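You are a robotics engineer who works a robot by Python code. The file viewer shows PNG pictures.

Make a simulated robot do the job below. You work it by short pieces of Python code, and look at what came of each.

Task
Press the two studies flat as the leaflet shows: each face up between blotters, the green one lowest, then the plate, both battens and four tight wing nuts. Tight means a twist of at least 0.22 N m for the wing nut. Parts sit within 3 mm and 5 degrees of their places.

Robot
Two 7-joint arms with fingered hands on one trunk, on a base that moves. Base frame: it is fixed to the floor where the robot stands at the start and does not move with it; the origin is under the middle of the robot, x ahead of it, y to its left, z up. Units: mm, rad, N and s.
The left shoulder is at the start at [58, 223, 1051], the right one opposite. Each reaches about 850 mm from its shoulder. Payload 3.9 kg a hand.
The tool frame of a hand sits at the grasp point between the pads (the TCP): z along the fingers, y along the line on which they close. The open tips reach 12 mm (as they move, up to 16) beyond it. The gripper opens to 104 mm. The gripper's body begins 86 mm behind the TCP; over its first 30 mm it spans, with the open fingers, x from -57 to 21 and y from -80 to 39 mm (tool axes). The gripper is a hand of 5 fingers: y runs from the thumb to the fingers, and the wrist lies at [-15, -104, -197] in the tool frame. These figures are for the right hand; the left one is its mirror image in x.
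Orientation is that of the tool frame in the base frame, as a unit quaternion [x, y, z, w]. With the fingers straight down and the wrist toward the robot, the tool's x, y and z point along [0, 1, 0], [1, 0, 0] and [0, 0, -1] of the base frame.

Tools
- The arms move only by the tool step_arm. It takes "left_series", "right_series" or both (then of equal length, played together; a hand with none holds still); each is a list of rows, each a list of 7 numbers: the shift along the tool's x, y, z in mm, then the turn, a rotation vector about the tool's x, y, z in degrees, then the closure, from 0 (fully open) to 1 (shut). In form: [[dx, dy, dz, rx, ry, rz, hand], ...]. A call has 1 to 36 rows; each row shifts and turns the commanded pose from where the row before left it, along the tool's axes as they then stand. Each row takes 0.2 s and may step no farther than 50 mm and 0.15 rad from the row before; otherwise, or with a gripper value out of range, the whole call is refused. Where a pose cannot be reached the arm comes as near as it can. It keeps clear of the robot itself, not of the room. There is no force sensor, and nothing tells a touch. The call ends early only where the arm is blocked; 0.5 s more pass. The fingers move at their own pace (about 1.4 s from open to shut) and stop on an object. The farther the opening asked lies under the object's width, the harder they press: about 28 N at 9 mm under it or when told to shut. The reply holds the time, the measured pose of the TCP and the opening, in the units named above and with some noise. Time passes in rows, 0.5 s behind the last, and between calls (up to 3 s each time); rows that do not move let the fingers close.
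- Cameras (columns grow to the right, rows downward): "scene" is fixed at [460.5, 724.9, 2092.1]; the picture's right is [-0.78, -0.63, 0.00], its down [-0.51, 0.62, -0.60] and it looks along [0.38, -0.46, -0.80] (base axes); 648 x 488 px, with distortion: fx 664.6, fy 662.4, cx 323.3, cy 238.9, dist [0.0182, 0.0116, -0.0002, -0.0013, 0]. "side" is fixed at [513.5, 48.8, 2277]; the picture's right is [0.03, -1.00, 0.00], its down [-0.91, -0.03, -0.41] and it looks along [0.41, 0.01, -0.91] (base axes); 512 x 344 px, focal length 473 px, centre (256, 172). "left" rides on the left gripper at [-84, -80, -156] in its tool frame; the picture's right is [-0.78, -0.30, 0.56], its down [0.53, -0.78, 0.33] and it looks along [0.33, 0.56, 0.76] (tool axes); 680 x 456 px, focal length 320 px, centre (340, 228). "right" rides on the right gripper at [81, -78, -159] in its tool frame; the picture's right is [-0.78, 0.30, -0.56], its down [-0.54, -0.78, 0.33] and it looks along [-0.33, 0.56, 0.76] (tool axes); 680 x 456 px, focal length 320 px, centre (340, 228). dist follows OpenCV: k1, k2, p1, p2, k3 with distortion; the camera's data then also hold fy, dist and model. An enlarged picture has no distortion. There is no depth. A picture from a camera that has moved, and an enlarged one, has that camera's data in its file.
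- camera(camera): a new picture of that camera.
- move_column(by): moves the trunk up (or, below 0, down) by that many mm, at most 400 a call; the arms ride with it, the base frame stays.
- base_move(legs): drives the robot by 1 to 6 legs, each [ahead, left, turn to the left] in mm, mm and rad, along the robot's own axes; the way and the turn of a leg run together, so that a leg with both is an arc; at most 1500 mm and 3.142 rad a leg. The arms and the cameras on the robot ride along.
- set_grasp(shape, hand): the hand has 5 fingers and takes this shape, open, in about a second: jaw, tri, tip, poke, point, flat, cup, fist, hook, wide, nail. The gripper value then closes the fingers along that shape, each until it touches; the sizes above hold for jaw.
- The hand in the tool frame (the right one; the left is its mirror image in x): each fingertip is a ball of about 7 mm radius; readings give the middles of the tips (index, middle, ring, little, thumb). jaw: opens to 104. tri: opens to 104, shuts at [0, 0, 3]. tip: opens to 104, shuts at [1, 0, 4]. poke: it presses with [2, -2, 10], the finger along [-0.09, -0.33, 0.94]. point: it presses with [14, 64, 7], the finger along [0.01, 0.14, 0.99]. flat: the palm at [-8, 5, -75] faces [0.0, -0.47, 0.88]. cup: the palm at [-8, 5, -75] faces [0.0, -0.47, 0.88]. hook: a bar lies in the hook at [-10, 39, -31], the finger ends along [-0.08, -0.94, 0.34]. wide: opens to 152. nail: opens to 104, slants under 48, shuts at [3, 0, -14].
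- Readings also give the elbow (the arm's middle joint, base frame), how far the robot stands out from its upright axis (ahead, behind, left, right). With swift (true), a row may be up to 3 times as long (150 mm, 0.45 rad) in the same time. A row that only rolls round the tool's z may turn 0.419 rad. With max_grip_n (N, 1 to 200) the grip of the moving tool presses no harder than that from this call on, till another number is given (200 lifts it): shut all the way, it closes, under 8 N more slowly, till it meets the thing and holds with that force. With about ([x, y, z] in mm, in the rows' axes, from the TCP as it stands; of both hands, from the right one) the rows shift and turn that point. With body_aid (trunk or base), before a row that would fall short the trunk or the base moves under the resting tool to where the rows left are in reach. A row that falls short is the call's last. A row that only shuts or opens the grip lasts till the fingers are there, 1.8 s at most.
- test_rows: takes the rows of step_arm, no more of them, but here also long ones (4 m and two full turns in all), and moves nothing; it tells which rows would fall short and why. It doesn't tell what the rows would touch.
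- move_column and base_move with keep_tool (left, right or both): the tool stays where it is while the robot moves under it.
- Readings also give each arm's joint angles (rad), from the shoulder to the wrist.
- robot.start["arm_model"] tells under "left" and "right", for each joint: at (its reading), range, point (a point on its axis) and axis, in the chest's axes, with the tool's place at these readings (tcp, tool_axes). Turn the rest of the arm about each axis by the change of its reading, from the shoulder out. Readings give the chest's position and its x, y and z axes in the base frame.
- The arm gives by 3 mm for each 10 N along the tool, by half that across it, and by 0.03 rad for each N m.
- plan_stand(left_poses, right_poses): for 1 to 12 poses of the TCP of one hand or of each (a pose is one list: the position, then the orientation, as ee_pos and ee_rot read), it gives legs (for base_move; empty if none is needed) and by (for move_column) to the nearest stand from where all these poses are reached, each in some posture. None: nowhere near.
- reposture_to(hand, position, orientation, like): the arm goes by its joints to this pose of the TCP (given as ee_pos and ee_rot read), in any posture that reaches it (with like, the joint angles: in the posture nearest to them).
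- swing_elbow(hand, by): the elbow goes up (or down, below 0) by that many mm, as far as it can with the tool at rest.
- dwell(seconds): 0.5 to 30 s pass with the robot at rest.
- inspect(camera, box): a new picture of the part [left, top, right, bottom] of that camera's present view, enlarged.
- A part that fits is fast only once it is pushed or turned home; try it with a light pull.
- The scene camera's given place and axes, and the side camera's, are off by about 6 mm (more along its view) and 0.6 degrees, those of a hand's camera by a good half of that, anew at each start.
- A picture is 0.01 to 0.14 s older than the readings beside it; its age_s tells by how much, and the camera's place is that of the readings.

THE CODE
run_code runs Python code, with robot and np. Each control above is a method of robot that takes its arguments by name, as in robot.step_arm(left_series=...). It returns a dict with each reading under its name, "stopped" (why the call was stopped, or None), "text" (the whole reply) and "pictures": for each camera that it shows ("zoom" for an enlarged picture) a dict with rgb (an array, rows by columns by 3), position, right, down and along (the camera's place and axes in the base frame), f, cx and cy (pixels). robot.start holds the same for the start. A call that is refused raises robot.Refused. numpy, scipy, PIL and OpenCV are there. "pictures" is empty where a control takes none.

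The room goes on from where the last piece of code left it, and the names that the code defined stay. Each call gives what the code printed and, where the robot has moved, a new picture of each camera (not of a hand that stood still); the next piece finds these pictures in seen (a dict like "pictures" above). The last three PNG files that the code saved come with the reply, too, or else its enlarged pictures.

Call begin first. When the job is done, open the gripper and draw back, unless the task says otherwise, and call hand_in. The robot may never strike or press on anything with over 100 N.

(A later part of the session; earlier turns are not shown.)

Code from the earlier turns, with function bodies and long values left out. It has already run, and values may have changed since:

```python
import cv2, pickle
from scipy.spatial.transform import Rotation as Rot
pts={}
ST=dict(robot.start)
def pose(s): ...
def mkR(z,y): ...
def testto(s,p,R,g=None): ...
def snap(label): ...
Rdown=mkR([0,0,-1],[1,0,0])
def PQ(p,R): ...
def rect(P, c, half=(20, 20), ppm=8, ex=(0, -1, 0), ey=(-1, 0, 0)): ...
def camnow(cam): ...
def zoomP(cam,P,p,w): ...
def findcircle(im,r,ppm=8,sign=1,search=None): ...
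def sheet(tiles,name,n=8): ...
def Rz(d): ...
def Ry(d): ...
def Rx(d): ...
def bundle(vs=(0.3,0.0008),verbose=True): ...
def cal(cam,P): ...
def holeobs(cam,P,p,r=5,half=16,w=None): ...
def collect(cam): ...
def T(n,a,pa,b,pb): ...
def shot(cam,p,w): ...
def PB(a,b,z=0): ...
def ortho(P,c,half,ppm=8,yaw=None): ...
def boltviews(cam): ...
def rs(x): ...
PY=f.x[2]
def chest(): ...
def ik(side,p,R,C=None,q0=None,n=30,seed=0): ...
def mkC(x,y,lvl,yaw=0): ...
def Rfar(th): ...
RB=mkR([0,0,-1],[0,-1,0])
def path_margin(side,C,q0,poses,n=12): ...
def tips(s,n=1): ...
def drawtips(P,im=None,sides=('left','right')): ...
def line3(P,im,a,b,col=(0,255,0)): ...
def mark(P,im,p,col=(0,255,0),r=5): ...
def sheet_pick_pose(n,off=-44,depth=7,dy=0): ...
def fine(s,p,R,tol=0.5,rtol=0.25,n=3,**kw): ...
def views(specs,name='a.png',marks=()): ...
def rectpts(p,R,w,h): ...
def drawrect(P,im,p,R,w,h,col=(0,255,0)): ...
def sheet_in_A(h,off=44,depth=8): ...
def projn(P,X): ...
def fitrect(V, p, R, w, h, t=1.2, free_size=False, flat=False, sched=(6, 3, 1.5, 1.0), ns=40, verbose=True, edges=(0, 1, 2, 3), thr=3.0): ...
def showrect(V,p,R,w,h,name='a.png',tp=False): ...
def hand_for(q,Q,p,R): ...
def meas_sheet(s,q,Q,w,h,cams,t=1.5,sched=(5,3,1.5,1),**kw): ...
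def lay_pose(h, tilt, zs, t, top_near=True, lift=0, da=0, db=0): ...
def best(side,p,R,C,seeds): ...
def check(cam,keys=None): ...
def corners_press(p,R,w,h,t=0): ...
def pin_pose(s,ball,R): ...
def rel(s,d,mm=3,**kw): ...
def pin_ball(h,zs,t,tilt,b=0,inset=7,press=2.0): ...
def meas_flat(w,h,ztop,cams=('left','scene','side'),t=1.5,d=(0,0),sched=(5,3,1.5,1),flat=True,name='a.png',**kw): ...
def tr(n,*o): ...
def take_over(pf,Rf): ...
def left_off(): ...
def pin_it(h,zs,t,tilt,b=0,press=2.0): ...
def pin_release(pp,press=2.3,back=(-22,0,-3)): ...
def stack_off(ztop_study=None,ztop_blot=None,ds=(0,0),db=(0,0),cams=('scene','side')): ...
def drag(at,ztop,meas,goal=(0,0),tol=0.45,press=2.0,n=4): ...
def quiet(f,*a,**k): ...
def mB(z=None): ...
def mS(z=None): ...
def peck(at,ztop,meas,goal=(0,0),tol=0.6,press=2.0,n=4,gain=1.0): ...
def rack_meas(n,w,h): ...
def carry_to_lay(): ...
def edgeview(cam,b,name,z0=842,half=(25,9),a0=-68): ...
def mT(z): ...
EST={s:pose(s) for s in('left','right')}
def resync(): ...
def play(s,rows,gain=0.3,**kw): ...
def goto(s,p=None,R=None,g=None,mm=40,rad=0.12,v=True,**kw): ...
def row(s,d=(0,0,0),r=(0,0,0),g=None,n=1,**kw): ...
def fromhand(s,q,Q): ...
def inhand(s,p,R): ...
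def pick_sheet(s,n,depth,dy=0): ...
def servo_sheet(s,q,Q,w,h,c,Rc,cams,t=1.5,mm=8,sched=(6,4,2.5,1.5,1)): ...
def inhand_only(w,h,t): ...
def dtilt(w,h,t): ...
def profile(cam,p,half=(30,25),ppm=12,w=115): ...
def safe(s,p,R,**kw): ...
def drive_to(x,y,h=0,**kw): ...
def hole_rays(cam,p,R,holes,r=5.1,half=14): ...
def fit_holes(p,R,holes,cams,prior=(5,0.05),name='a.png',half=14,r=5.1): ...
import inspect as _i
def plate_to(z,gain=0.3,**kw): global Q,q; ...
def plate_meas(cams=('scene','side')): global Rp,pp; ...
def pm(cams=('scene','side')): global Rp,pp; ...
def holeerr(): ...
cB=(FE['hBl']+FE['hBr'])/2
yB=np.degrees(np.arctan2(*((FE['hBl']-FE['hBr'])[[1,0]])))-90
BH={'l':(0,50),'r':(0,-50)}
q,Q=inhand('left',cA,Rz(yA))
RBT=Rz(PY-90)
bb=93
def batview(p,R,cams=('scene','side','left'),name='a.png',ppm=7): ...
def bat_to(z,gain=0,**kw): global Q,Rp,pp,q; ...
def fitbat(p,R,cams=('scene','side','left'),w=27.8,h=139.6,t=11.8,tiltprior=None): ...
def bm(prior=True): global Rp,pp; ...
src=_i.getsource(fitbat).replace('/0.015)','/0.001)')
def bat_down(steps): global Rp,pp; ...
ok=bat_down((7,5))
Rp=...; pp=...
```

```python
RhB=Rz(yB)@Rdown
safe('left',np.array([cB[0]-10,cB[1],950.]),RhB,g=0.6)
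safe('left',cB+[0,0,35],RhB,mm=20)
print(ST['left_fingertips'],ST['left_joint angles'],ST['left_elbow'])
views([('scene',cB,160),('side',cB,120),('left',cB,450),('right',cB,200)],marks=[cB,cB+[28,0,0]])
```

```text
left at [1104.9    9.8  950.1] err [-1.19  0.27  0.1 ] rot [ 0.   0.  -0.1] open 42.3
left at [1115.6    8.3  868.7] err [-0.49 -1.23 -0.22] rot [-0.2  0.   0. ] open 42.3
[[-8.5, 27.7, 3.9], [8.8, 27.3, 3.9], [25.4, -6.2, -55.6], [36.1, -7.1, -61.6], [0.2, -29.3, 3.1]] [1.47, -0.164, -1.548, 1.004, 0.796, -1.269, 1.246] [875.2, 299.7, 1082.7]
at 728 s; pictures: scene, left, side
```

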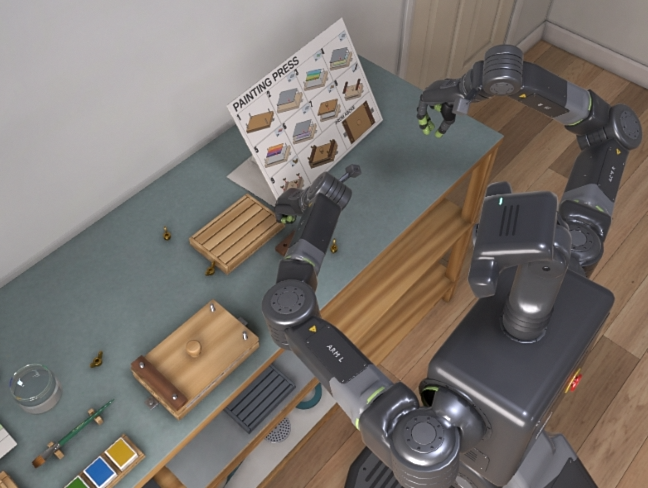

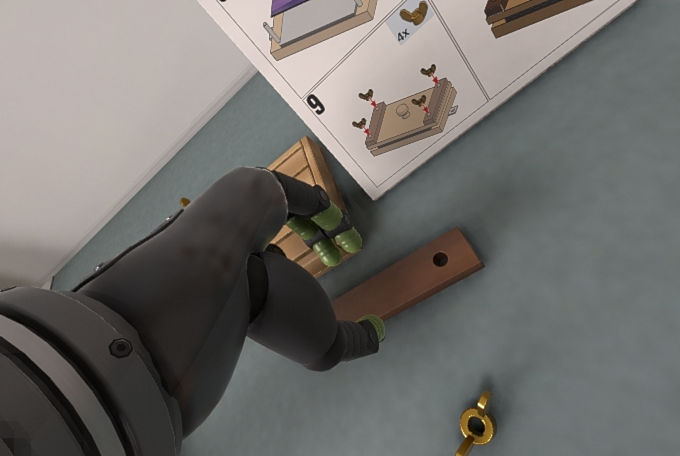

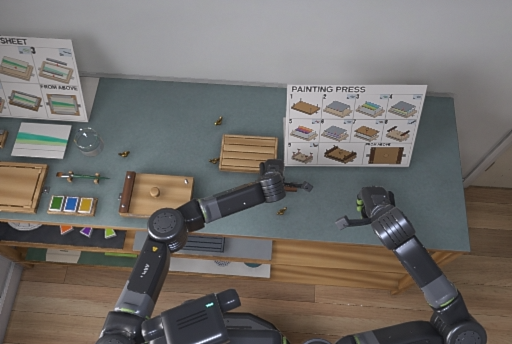

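```python
row('left',g=0.64,n=1)
goto('left',np.array([cB[0]-1,cB[1],846]),RhB,mm=12)
goto('left',np.array([cB[0]-0.5,cB[1],833.7]),RhB,mm=5)
row('left',g=1.0,n=1,max_grip_n=10,gain=0);row('left',n=3,gain=0);print(ST['left_opening'],ST['left_fingertips'])
q,Q=inhand('left',cB,Rz(yB))
row('left',d=(0,0,30),n=4);print(ST['left_opening'],ST['left_fingertips'])
p_,R_=fromhand('left',q,Q)
views([('scene',p_,160),('side',p_,120),('left',p_,350)],marks=[p_+R_@[0,50,0],p_+R_@[0,-50,0]])
```

```text
left at [1115.9    9.2  846.8] err [ 0.81 -0.33  0.8 ] rot [-0.2  0.   0.5] open 36.0
left at [1114.2    8.1  835.8] err [-1.39 -1.43  2.1 ] rot [-0.  -0.3 -0.1] open 35.6
22.9 [[-9.8, 17.4, 4.1], [8.9, 17.5, 4.4], [25.4, -6.2, -64.5], [36.8, -7.0, -69.6], [0.2, -19.2, 2.8]]
22.9 [[-9.8, 17.4, 4.1], [8.9, 17.5, 4.4], [25.1, -4.2, -65.1], [36.4, -5.9, -70.7], [0.2, -19.2, 2.8]]
at 734 s; pictures: scene, left, side, a.png
```

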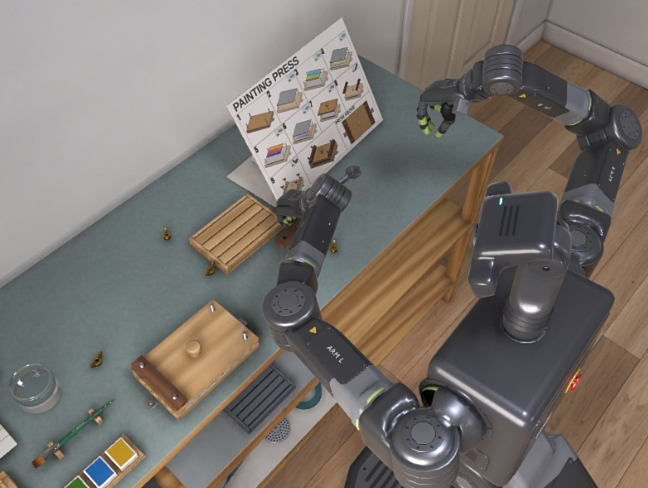

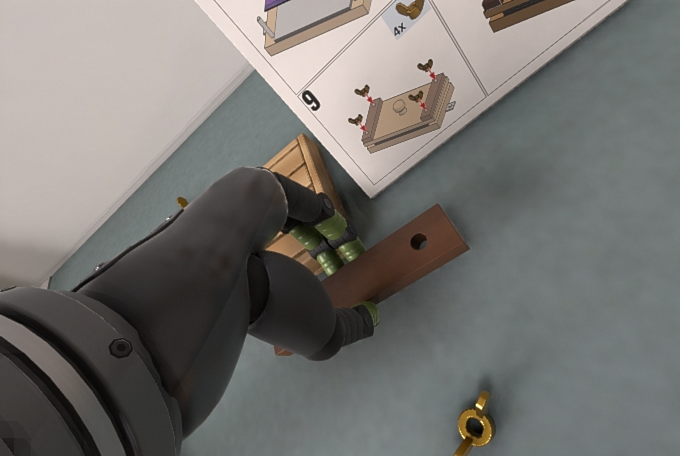

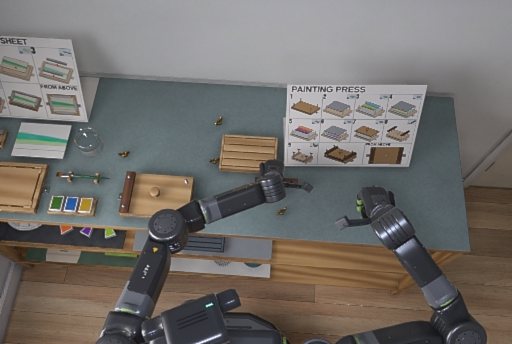

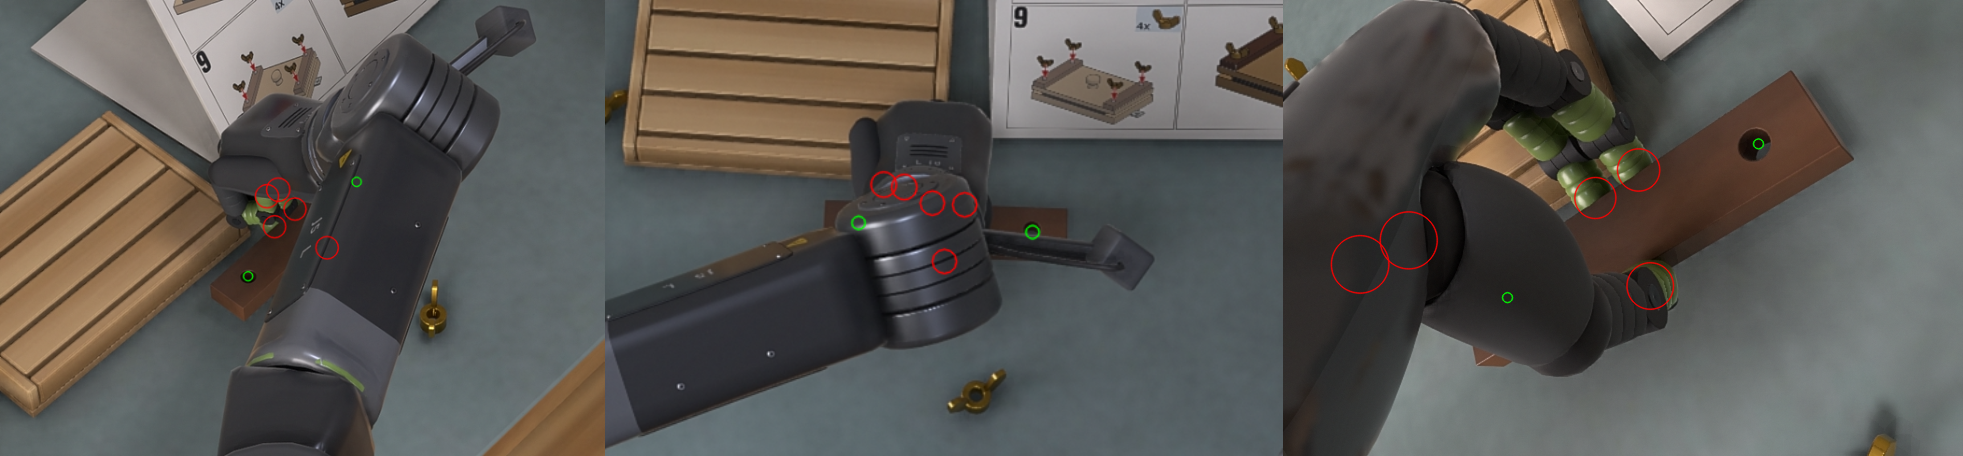

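```python
safe('left',np.array([cB[0]-30,cB[1]+20,950]),RhB,mm=25)
bb=-93
ph,Rh=hand_for(q,Q,PB(0,bb,950),RBT);safe('left',ph,Rh,mm=30,rad=0.1)
ph,Rh=hand_for(q,Q,PB(0,bb,908),RBT);safe('left',ph,Rh,mm=15)
p_,R_=fromhand('left',q,Q)
pp,Rp=fit_holes(p_,R_,BH,['scene','side','left'],name='b.png',r=5.05,prior=(5,0.01))
bm();bm()
o=batview(pp,Rp)
```

```text
left at [1087.4   30.6  949.6] err [ 1.31  1.07 -0.4 ] rot [-0.1 -0.1 -0.1] open 23.3
left at [1060.5  302.9  950.5] err [ 0.53 -0.52  0.09] rot [ 0.1 -0.1  0. ] open 23.3
left at [1059.   303.3  907.5] err [-0.97 -0.12 -0.91] rot [ 0.3 -0.   0.2] open 23.3
holes used ['sc:r', 'si:r', 'le:r'] res [0.1, 0.0, 1.7]
inl [[11, 45, 1, 2], [16, 10, 0, 35], [16, 45, 0, 18]] holes ['scr', 'sir', 'ler'] cam [-1.  -0.7  1.3]
bat [  0.58   0.79 908.11] [0.22 0.05 0.29] holes [[0.57, 1.09, 896.07], [0.57, 0.59, 896.15]] 23.3
inl [[12, 47, 1, 4], [16, 16, 0, 35], [16, 45, 0, 20]] holes ['scr', 'sir', 'ler'] cam [-1.  -0.6  1.5]
bat [  0.61   0.78 908.05] [0.22 0.04 0.28] holes [[0.6, 1.07, 896.01], [0.6, 0.59, 896.09]] 23.3
at 740 s; pictures: scene, left, side, b.png, a.png
```

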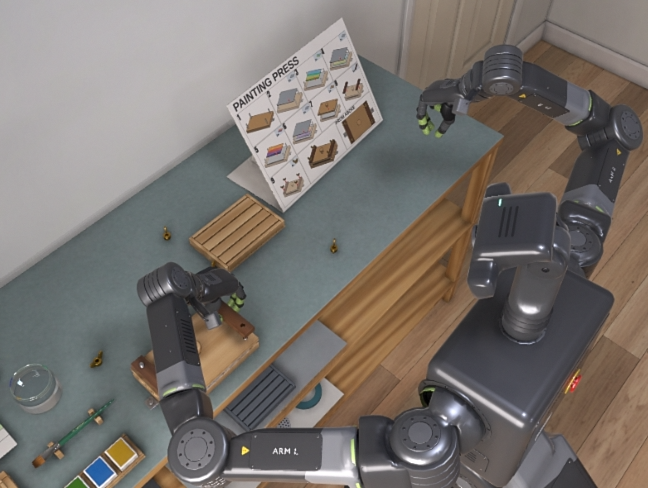

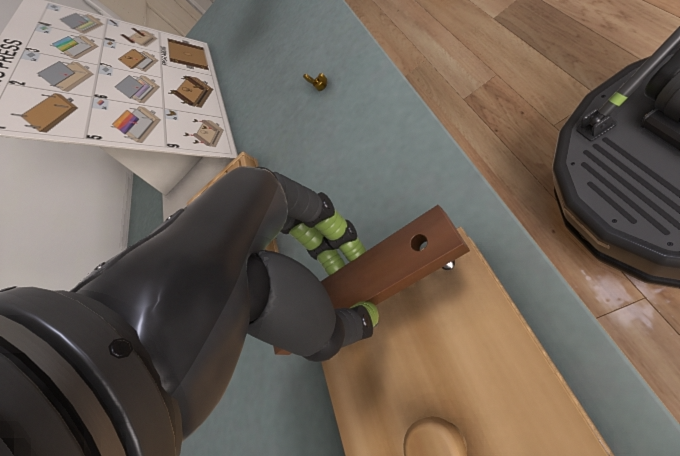

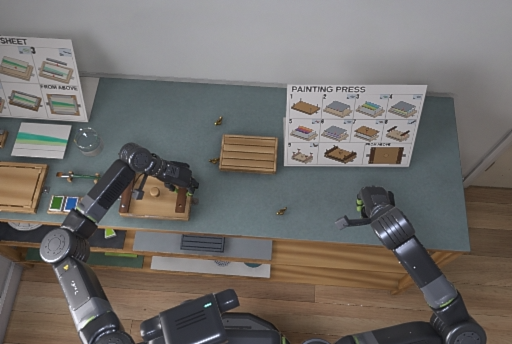

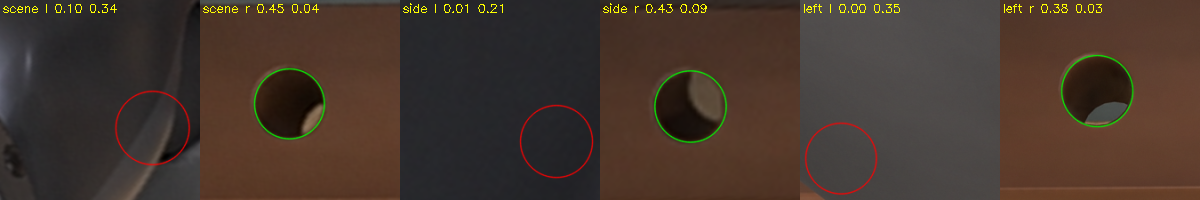

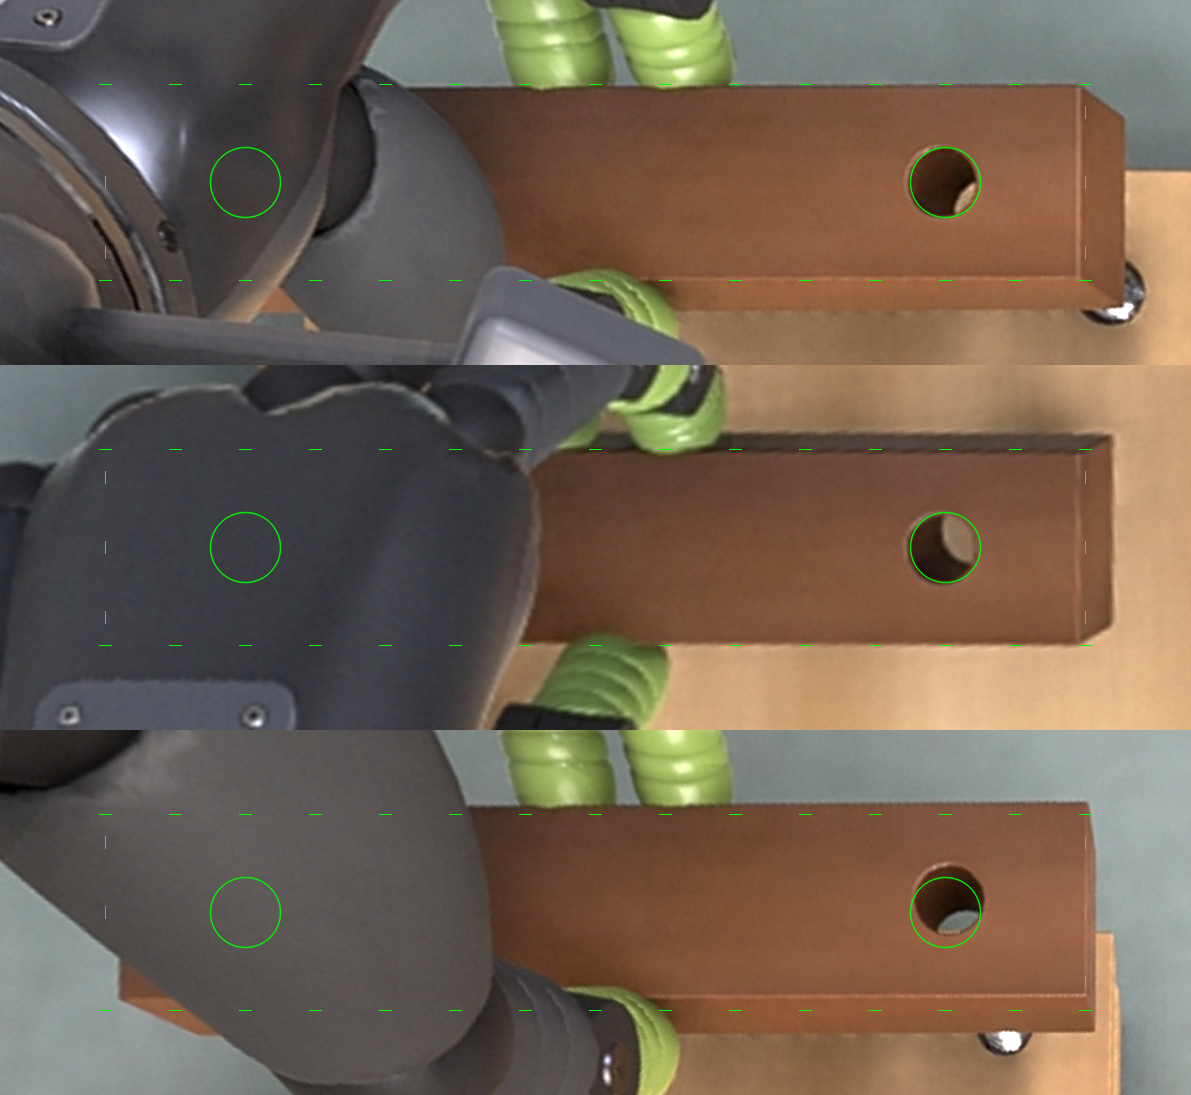

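```python
for i in range(4):
    bat_to(897.5);e=bm()
    if e<0.7: break
if e<1.0:
    ok=bat_down((3,3,4))
o=batview(pp,Rp)
```

```text
inl [[16, 48, 1, 2], [16, 22, 0, 34], [16, 45, 3, 12]] holes ['scr', 'sir', 'ler'] cam [-0.  -0.5  0.8]
bat [  0.13   0.35 898.71] [-0.36  0.16 -0.12] holes [[0.1, 0.16, 886.58], [0.1, 0.38, 886.85]] 23.3
inl [[15, 47, 1, 1], [16, 23, 0, 35], [16, 45, 3, 11]] holes ['scr', 'sir', 'ler'] cam [-0.  -0.2  1.6]
bat [  0.35   0.18 895.54] [-0.36  0.12 -0.26] holes [[0.32, -0.12, 883.44], [0.32, 0.33, 883.65]] 23.3
hand z err [ 0.8 -0.2  1.4]
inl [[16, 46, 1, 1], [16, 25, 0, 34], [16, 45, 3, 10]] holes ['scr', 'sir', 'ler'] cam [-0.6  0.5  0.3]
bat [  0.33   0.37 892.38] [-0.36  0.16 -0.09] holes [[0.29, 0.21, 880.24], [0.29, 0.38, 880.52]] 23.4
hand z err [ 0.1  0.2 -1. ]
inl [[16, 46, 0, 0], [16, 27, 0, 34], [16, 45, 0, 11]] holes ['scr', 'sir', 'ler'] cam [0.3 0.2 0.3]
bat [  0.28   0.5  888.1 ] [-0.36  0.15 -0.08] holes [[0.25, 0.35, 875.97], [0.25, 0.49, 876.23]] 23.4
hand z err [-1.2  0.4  0.1]
at 744 s; pictures: scene, left, side, a.png
```

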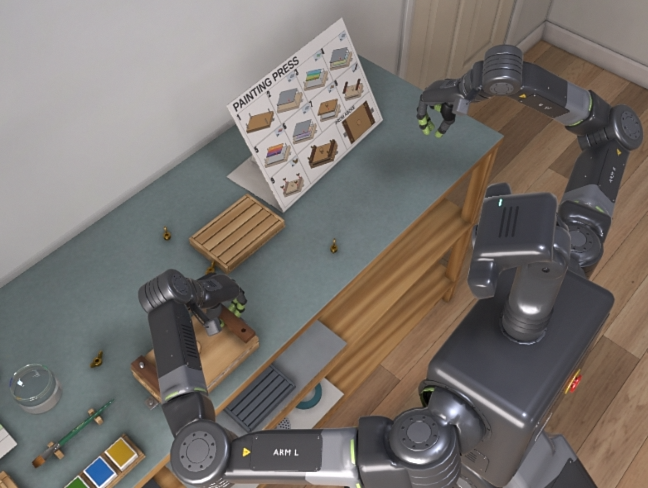

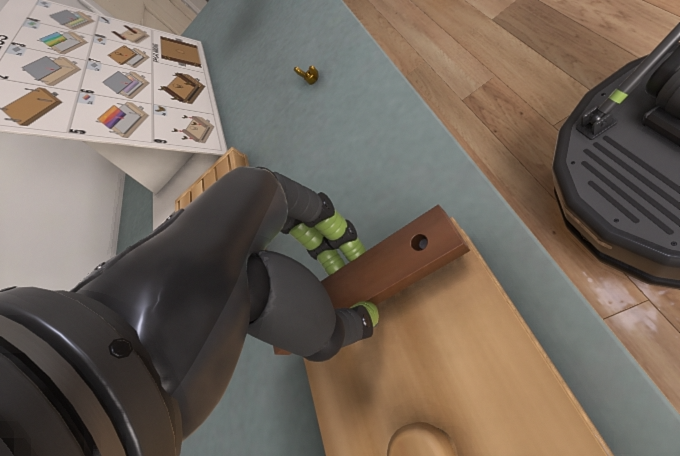

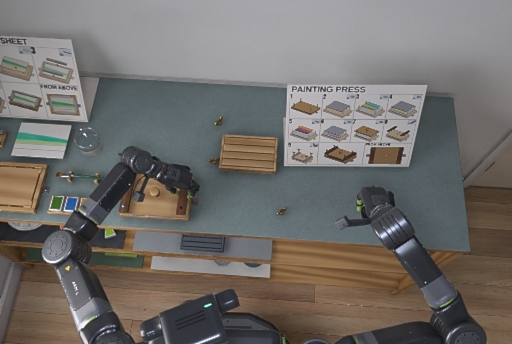

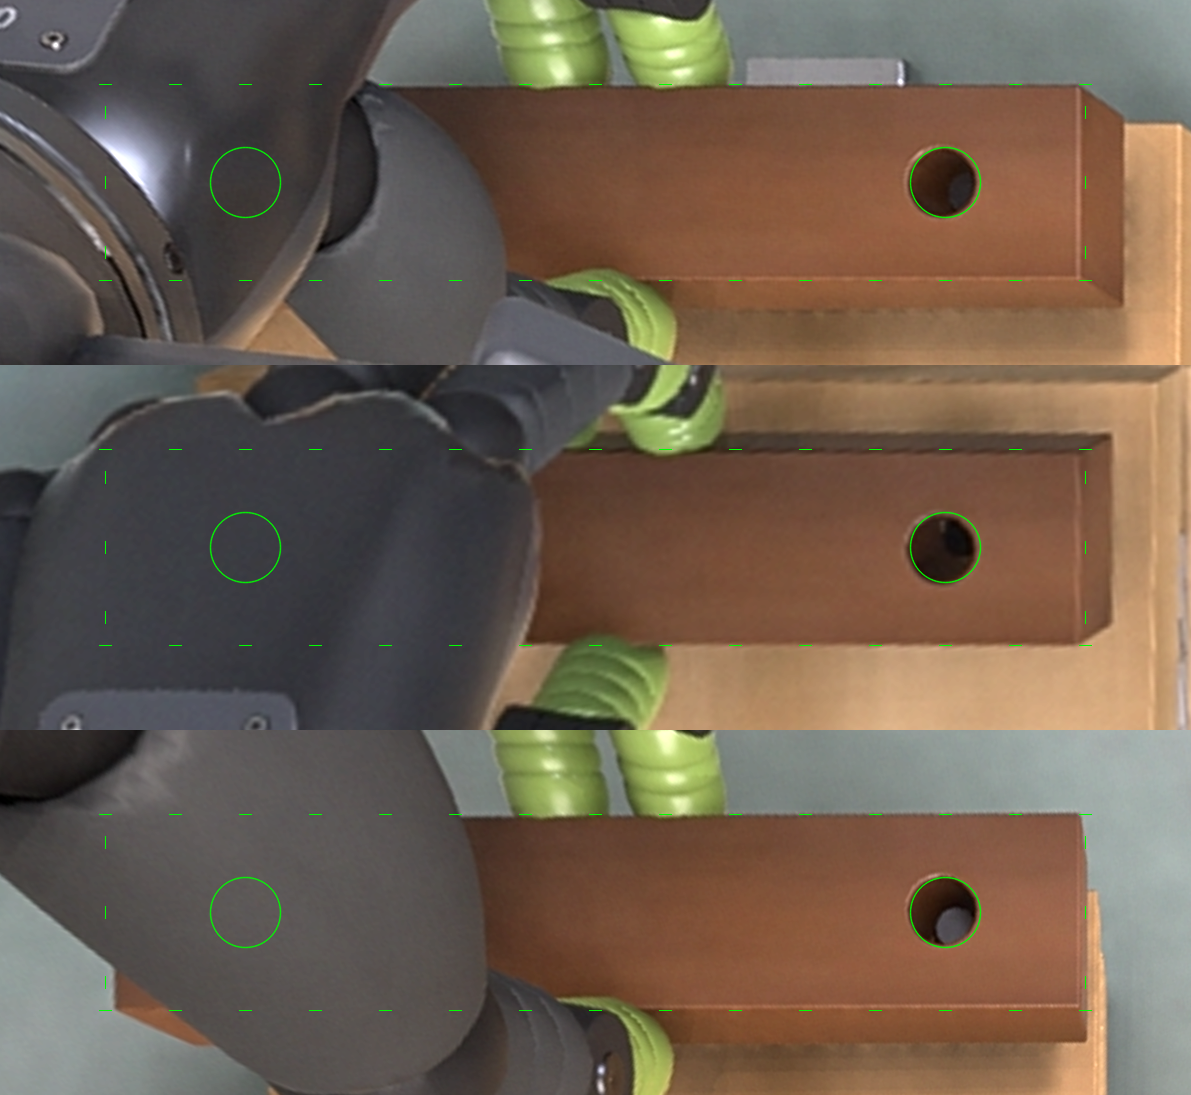

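```python
z0=pp[2]
row('left',d=(0,0,-8),n=2,gain=0);pp[2]-=8;print((pose('left')[0]-EST['left'][0]).round(1))
row('left',d=(0,0,-(pp[2]-871.5)),n=4,gain=0);pp[2]=871.7;print((pose('left')[0]-EST['left'][0]).round(1));bm()
row('left',g=0.58,n=1,gain=0)
row('left',d=(0,0,90),n=4)
safe('left',np.array([900,560,1050.]),Rz(-20)@Rdown,mm=35,rad=0.1)
views([('scene',PB(0,0,870),170),('side',PB(0,0,870),120),('left',PB(0,0,870),350)],'a.png')
tiles=[]
NUT={'L':pts['p nut'],'R':pts['bat nut'],'M':pts['nut3'],'F':pts['nut4']}
for k,p in NUT.items():
    print(k,p)
    for c in ('scene','side'):
        a=shot(c,p,{'scene':110,'side':86}[c]);im=rect(a,np.array([p[0],p[1],831.5]),(30,30),6).copy()
        im=np.clip(im*1.5,0,255).astype(np.uint8);cv2.circle(im,(180,180),51,(0,255,0),1,cv2.LINE_AA);cv2.putText(im,k+c,(2,12),0,0.5,(255,255,0),1);tiles.append(im)
sheet(tiles,'b.png',4)
```

```text
[-1.1 -0.   1.1]
[-0.1 -0.3  2. ]
inl [[16, 41, 0, 2], [14, 28, 0, 34], [16, 44, 4, 31]] holes [] cam [0.4 1.9 3.3]
bat [ -0.1    0.55 872.38] [-0.35  0.1   0.09] holes [[-0.12, 0.55, 860.29], [-0.12, 0.39, 860.46]] 24.0
left at [ 899.3  560.7 1050.8] err [-0.7  0.7  0.8] rot [0.1 0.1 0. ] open 43.2
L [1223.39  528.5   829.71]
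R [1027.44  -10.67  829.66]
M [1206.25  218.33  828.59]
F [1356.82  212.97  828.67]
at 752 s; pictures: scene, left, side, a.png, b.png
```

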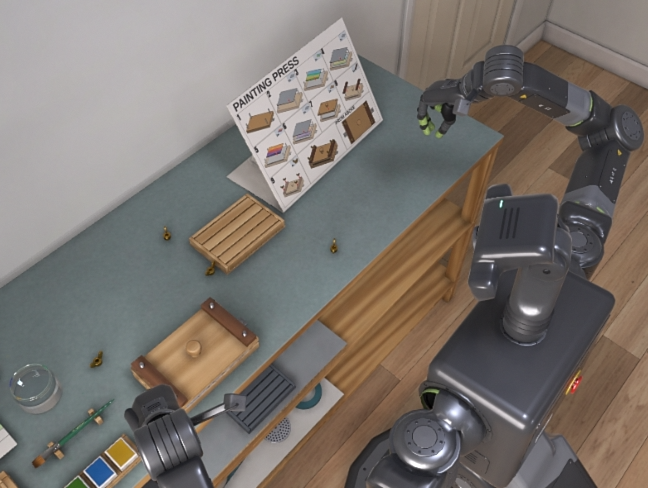

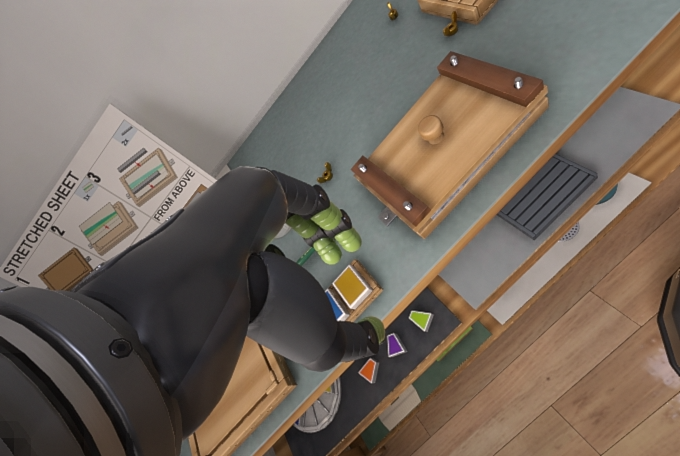

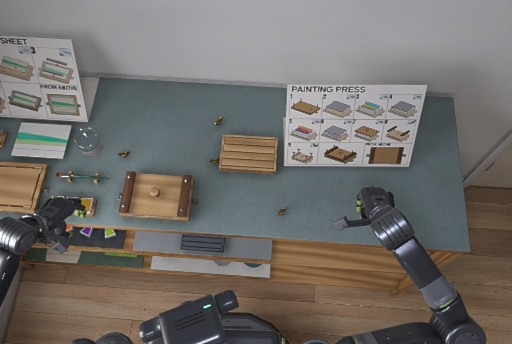

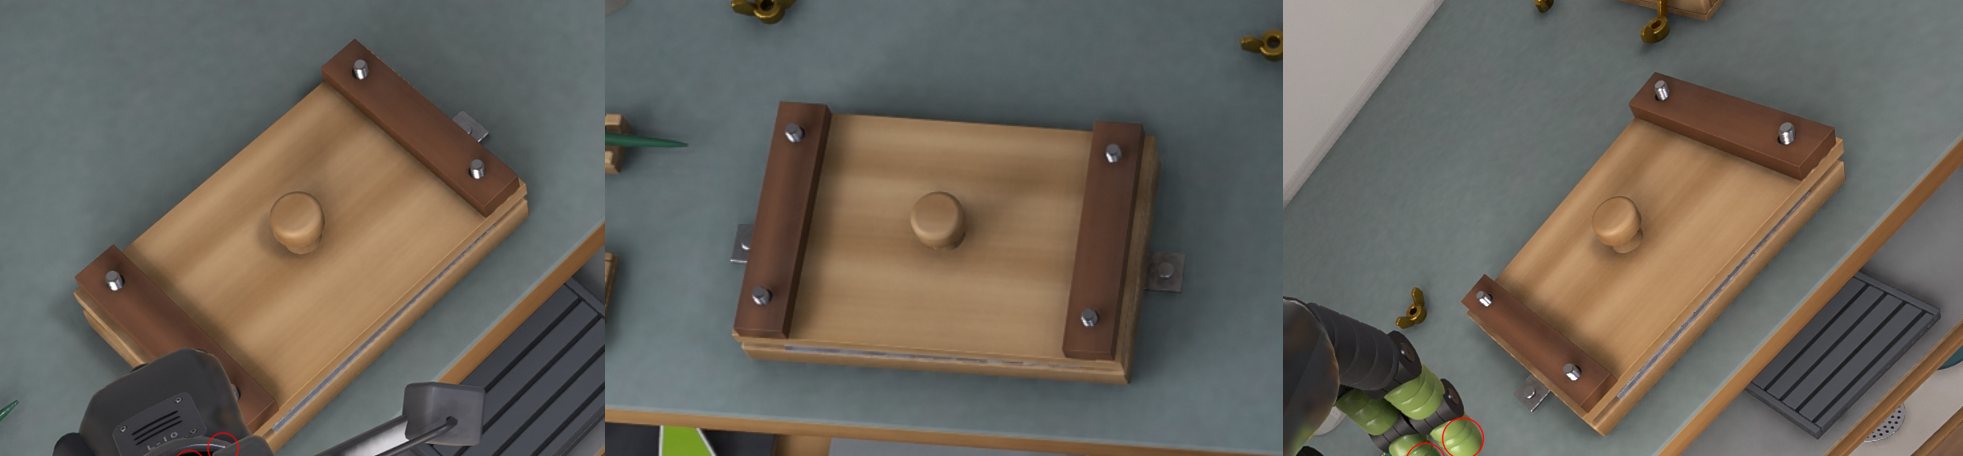

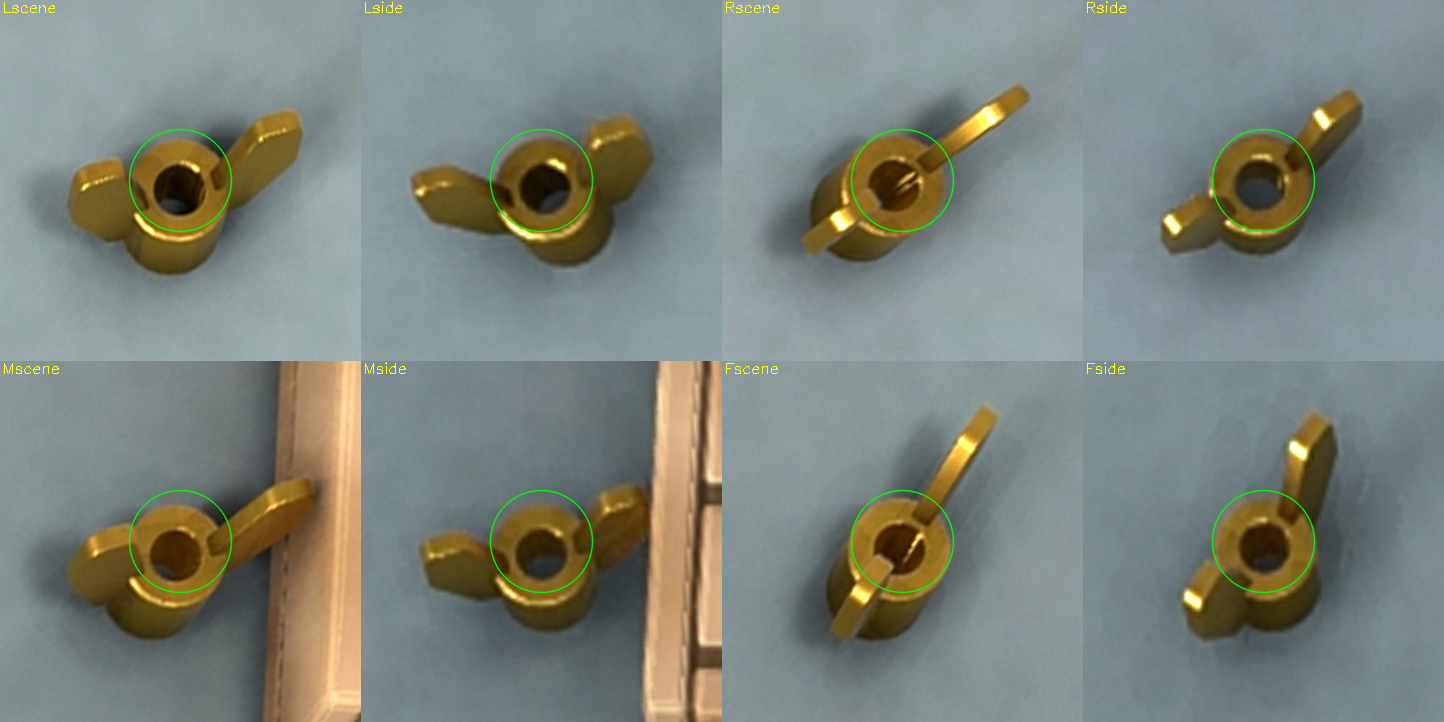

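```python
NA={'L':-75.5,'R':-54,'M':-75.8,'F':-34}
for k,p in NUT.items():
    rays=[]
    for c in ('scene','side'):
        a=shot(c,p,{'scene':110,'side':86}[c]);x=np.array([p[0],p[1],830.]);im=rect(a,x,(7,7),12)
        cc,rr,s,e=findcircle(im,4.1,ppm=12);n=(im.shape[0]-1)/2;y=x+np.array([-(cc[1]-n),-(cc[0]-n),0])/12;d=y-a['position'];rays.append((a['position'],d/np.linalg.norm(d)));print(k,c,round(rr,2),round(s,2),round(e,2),y.round(2))
    A=sum(np.eye(3)-np.outer(d,d) for o,d in rays);b=sum((np.eye(3)-np.outer(d,d))@o for o,d in rays);print(np.linalg.solve(A,b))
tiles=[]
for k,c in (('L','scene'),('L','side'),('M','side'),('L','left')):
    p=NUT[k];a=shot(c,p,{'scene':110,'side':86,'left':115}[c]);u=Rz(NA[k])@[1,0,0];nn=Rz(NA[k]-90)@[1,0,0]
    x=np.array([p[0],p[1],833.])+nn*1.6
    im=rect(a,x,(25,15),14,ex=u,ey=[0,0,-1]).copy();im=np.clip(im*1.6,0,255).astype(np.uint8)
    for j in range(-25,26,5): cv2.line(im,((25+j)*14,0),((25+j)*14,420),(0,255,0) if j else (255,0,0),1)
    for j in range(-13,15,5): cv2.line(im,(0,(15+j)*14),(700,(15+j)*14),(0,255,0),1);cv2.putText(im,str(833-j),(2,(15+j)*14-2),0,0.4,(255,255,0),1)
    tiles.append(im)
sheet(tiles,'b.png',2)
```

```text
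L scene 4.3 0.86 0.04 [1222.68  528.44  830.  ]
L side 4.2 0.66 0.04 [1222.7   528.42  830.  ]
[1222.71  528.43  829.95]
R scene 4.32 0.45 0.05 [1027.2   -10.14  830.  ]
R side 4.3 0.47 0.04 [1027.22  -10.16  830.  ]
[1027.23  -10.16  829.96]
M scene 4.33 0.55 0.03 [1204.74  218.52  830.  ]
M side 4.27 0.5 0.04 [1204.78  218.54  830.  ]
[1204.74  218.53  830.03]
F scene 4.33 0.48 0.04 [1356.57  212.89  830.  ]
F side 4.22 0.56 0.05 [1356.59  212.98  830.  ]
[1356.47  212.96  830.18]
at 752 s; pictures: b.png
```

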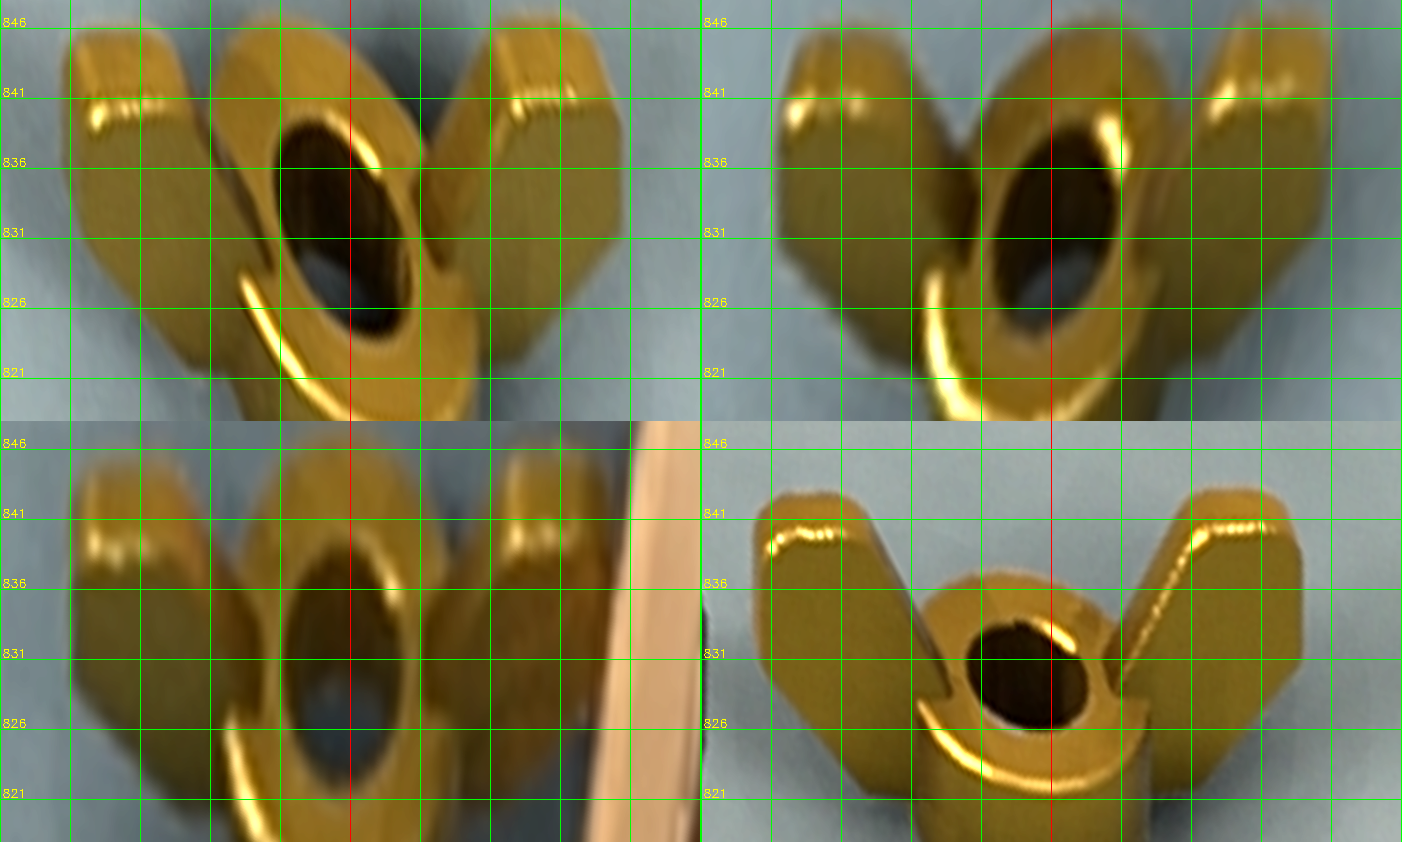

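```python
NP={'L':np.array([1222.7,528.4,830.]),'R':np.array([1027.2,-10.15,830.]),'M':np.array([1204.75,218.5,830.]),'F':np.array([1356.55,212.95,830.])}
def yawscan(side,C,p,q0,yaws):
    out=[];q=np.array(q0)
    for y in yaws:
        o=ik(side,p,Rz(y)@Rdown,C,q0=q)
        if not o: out.append(None);continue
        q=o[0][1];out.append(o[0][0])
    return out
q0=[1.2,0.3,-1.0,1.5,0.5,-1.6,0.9]
p=PB(50,93,888)
print('target',p)
for lvl in (0,1,2):
  for dx in (480,540,600):
    for dy in (-350,-250,-150):
        C=mkC(p[0]-dx,p[1]+dy,lvl)
        up_=yawscan('left',C,p,q0,range(0,121,15));dn=yawscan('left',C,p,q0,range(0,-181,-15))
        print(lvl,dx,dy,' '.join('  - ' if m is None else '%.2f'%m for m in up_[::-1]+dn[1:]))
print(list(range(120,-181,-15)))
```

```text
target [1119.18  485.9   888.  ]
0 480 -350 0.00 0.00 0.00 0.00 0.00 0.00 0.19 0.39 0.43 0.50 0.59 0.67 0.53 0.37 0.20 0.04 0.00 0.00 0.00 0.00 0.00
0 480 -250   -  0.00 0.00 0.00 0.00 0.00 0.00 0.12 0.31 0.37 0.44 0.54 0.54 0.44 0.30 0.16 0.01 0.00 0.00 0.00 0.00
0 480 -150 0.00 0.00 0.00 0.00 0.00 0.00 0.00 0.00 0.10 0.27 0.39 0.47 0.50 0.46 0.37 0.25 0.11 0.00 0.00 0.00 0.00
0 540 -350 0.00 0.00 0.00 0.00 0.00 0.05 0.23 0.40 0.55 0.64 0.65 0.58 0.46 0.31 0.16 0.01 0.00   -    -    -    - 
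0 540 -250 0.00 0.00 0.00 0.00 0.00 0.00 0.03 0.20 0.36 0.49 0.57 0.57 0.51 0.40 0.27 0.12 0.00 0.00 0.00   -    - 
0 540 -150 0.00 0.00 0.00 0.00 0.00 0.00 0.00 0.05 0.21 0.36 0.47 0.53 0.52 0.46 0.35 0.22 0.09 0.00 0.00   -    - 
0 600 -350   -    -    -    -  0.00 0.15 0.30 0.45 0.56 0.63 0.62 0.55 0.43 0.29 0.14 0.01   -    -    -    -    - 
0 600 -250 0.00 0.00 0.00 0.00   -  0.00 0.15 0.30 0.44 0.54 0.59 0.58 0.50 0.38 0.24 0.10   -    -    -    -    - 
0 600 -150 0.00 0.00 0.00 0.00 0.00   -  0.04 0.19 0.33 0.46 0.54 0.57 0.54 0.45 0.34 0.20 0.07   -    -    -    - 
1 480 -350 0.00 0.00 0.00   -  0.01 0.20 0.41 0.49 0.53 0.60 0.69 0.81 0.75 0.57 0.39 0.21 0.06 0.00 0.00 0.00 0.00
1 480 -250 0.00 0.00 0.00 0.00 0.00 0.00 0.16 0.37 0.43 0.47 0.55 0.64 0.76 0.67 0.52 0.35 0.20 0.06 0.00 0.00 0.00
1 480 -150   -  0.00 0.00 0.00 0.00 0.00 0.00 0.17 0.36 0.45 0.50 0.58 0.68 0.73 0.61 0.46 0.31 0.17 0.04 0.00 0.00
1 540 -350   -    -    -    -  0.09 0.26 0.45 0.63 0.76 0.83 0.89 0.81 0.66 0.49 0.32 0.16 0.03   -    -    -    - 
1 540 -250 0.00 0.00 0.00   -    -  0.08 0.26 0.44 0.61 0.71 0.79 0.83 0.74 0.61 0.45 0.29 0.14 0.01   -    -    - 
1 540 -150 0.00 0.00 0.00 0.00   -    -  0.12 0.29 0.46 0.62 0.74 0.80 0.77 0.68 0.55 0.40 0.25 0.11 0.00   -    - 
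1 600 -350   -    -    -  0.08 0.21 0.36 0.52 0.67 0.79 0.86 0.85 0.75 0.61 0.44 0.09   -    -    -    -    -    - 
1 600 -250   -    -    -    -  0.08 0.21 0.37 0.52 0.67 0.78 0.83 0.80 0.70 0.55 0.39 0.24   -    -    -    -    - 
1 600 -150   -    -    -    -  0.01 0.12 0.26 0.41 0.56 0.70 0.79 0.81 0.75 0.64 0.50 0.34   -    -    -    -    - 
2 480 -350   -    -  0.01 0.14 0.30 0.49 0.70 0.71 0.75 0.82 0.92 1.03 1.03 0.83 0.63 0.45 0.30 0.19 0.11 0.07 0.01
2 480 -250   -    -    -    -  0.12 0.29 0.48 0.65 0.66 0.70 0.77 0.87 0.99 0.98 0.79 0.61 0.44 0.30 0.20 0.12 0.08
2 480 -150   -    -    -    -  0.02 0.15 0.32 0.50 0.66 0.68 0.73 0.81 0.91 1.03 0.92 0.74 0.57 0.41 0.28 0.19 0.12
2 540 -350 0.02 0.06 0.13 0.24 0.39 0.55 0.74 0.93 0.99 1.06 1.17 1.09 0.91 0.71 0.50   -    -    -    -    -    - 
2 540 -250   -    -  0.02 0.12 0.24 0.39 0.56 0.75 0.90 0.94 1.02 1.14 1.04 0.86 0.67 0.49 0.18   -    -    -    - 
2 540 -150 0.00   -    -  0.06 0.15 0.28 0.43 0.61 0.79 0.92 0.98 1.07 1.04 0.97 0.79 0.61 0.43   -    -    -    - 
2 600 -350   -  0.28 0.33 0.40 0.51 0.66 0.82 0.99 1.12 1.11 0.97 0.77 0.45   -    -    -    -    -    -    -    - 
2 600 -250   -    -  0.25 0.29 0.39 0.52 0.67 0.84 0.99 1.07 1.08 1.00 0.80 0.49   -    -    -    -    -    -    - 
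2 600 -150   -    -  0.24 0.27 0.33 0.44 0.57 0.73 0.85 0.90 0.92 0.91 0.85 0.67 0.17   -    -    -    -    -    - 
[120, 105, 90, 75, 60, 45, 30, 15, 0, -15, -30, -45, -60, -75, -90, -105, -120, -135, -150, -165, -180]
at 752 s; pictures: none, as the robot has not moved
```

```python
safe('left',np.array([950,450,1050.]),Rdown)
safe('right',np.array([880,-220,1120.]),Rdown)
drive_to(598,200,0)
k='L';RhN=Rz(NA[k]+90)@Rdown
print(testto('left',NP[k]+[0,0,40],RhN)[:200])
safe('left',NP[k]+[0,0,120],RhN,g=0.7)
safe('left',NP[k]+[0,0,35],RhN,mm=20)
print(ST['left_fingertips'],ST['left_joint angles'],ST['left_elbow'],ST['chest position'])
views([('scene',NP[k],110),('side',NP[k],86),('left',NP[k],200)],marks=[NP[k]])
```

```text
left at [ 951.2  450.5 1051. ] err [1.2 0.5 1. ] rot [-0.1  0.2 -0.2] open 43.2
right at [ 878.7 -218.9 1121.5] err [-1.3  1.1  1.5] rot [-0.2 -0.2  0.2] open 6.4
robot [600.9, 204.1, 0.004] chest [588.6, 201.6, 1143.6]
every row is in reach
left fingertips at the last pose, as now bent (base frame): [[1253.0, 527.0, 865.0], [1249.0, 543.0, 865.0], [1211.0, 550.0, 925.0], [1207.0, 560.0, 931.0], [1194.0, 520.0, 866.0
left at [1224.1  525.7  949.2] err [ 1.4 -2.7 -0.8] rot [ 0.3  0.2 -0.1] open 31.8
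left at [1223.7  528.7  865.4] err [1.  0.3 0.4] rot [-0.1 -0.1  0.2] open 31.8
[[-8.2, 21.9, 3.7], [9.8, 23.5, 3.7], [24.7, -7.1, -56.3], [35.6, -7.3, -61.7], [-0.5, -22.3, 3.3]] [1.278, 0.84, -1.253, 1.421, 0.836, -1.141, 0.906] [846.2, 654.6, 1067.4] [591.1, 200.6, 1143.1]
at 759 s; pictures: scene, right, left, side, a.png
```

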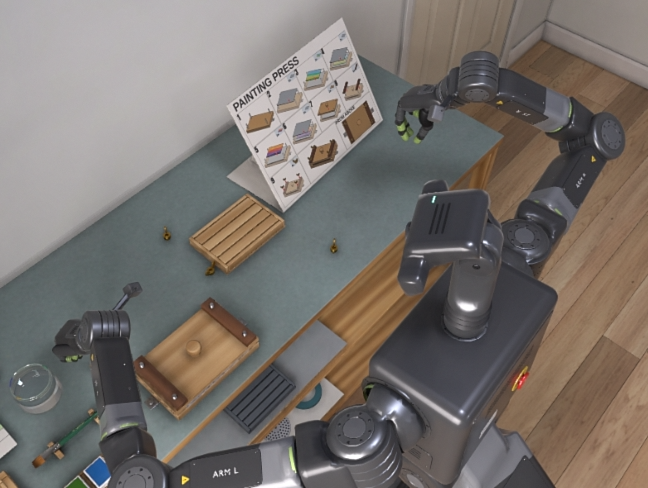

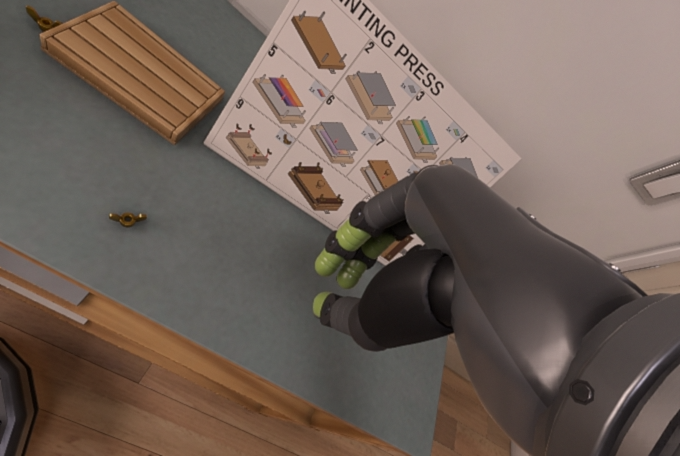

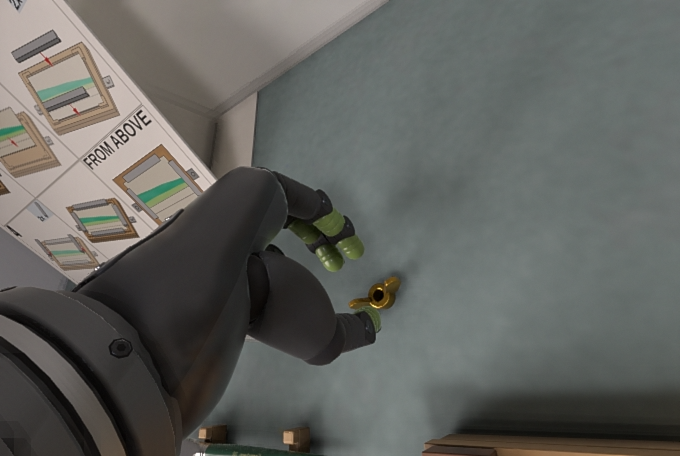

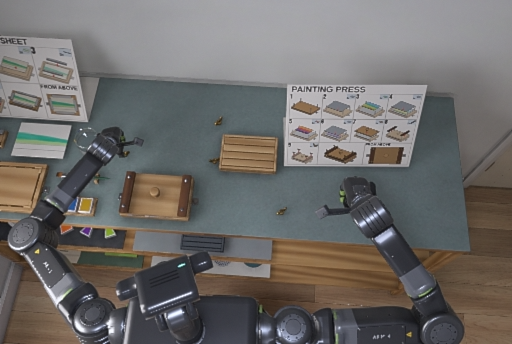

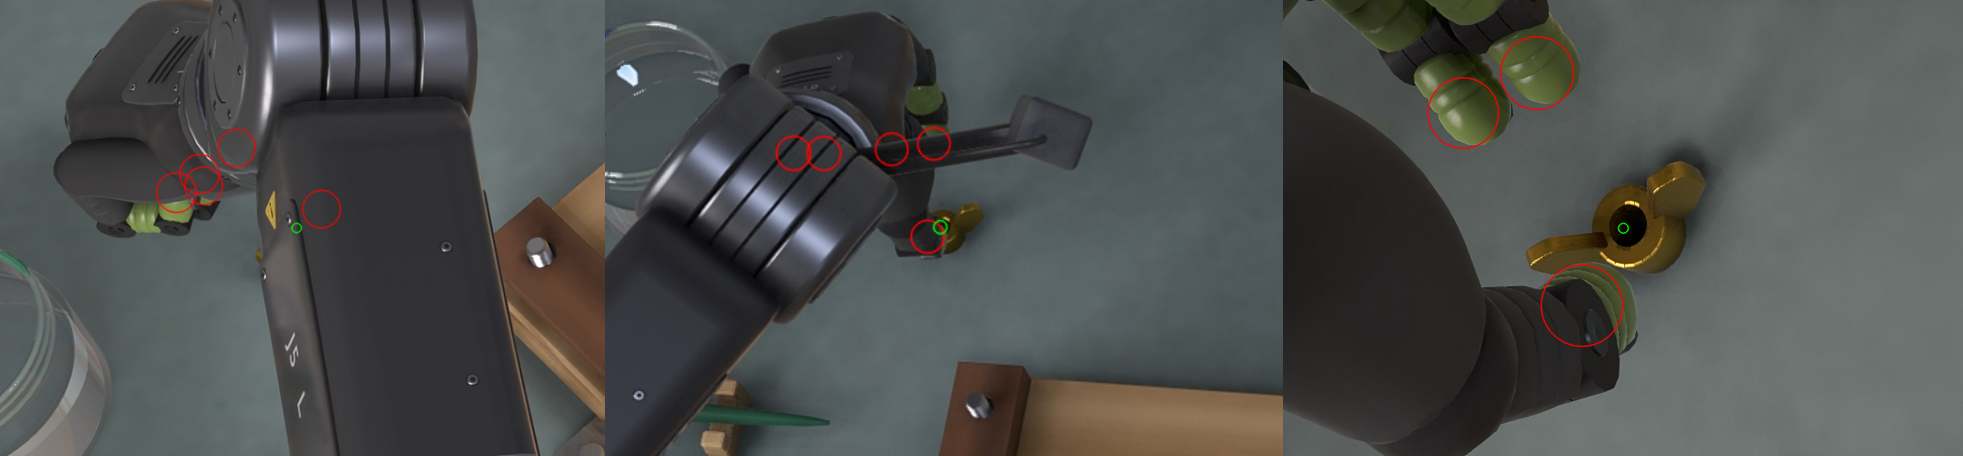

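```python
tgt=NP[k]-RhN@[0,1.5,0];tgt[2]=833.5
goto('left',tgt+[0,0,12],RhN,mm=10)
goto('left',tgt,RhN,mm=4)
views([('left',NP[k],200)],'b.png',marks=[NP[k]])
row('left',g=1.0,n=1,max_grip_n=8,gain=0);row('left',n=3,gain=0);print(ST['left_opening'],ST['left_fingertips'])
views([('scene',NP[k],110),('side',NP[k],86),('left',NP[k],200)],marks=[NP[k]])
```

```text
left at [1219.9  526.9  846.3] err [-1.35 -1.12  0.8 ] rot [-0.1 -0.1  0.2] open 31.8
left at [1222.4  528.9  833.5] err [1.15 0.88 0.  ] rot [-0.1 -0.2 -0.1] open 31.8
10.2 [[-9.2, 11.3, 4.1], [8.7, 11.9, 4.4], [24.7, -6.2, -63.5], [36.9, -6.1, -69.5], [-0.2, -12.8, 2.8]]
at 764 s; pictures: scene, left, side, b.png, a.png
```

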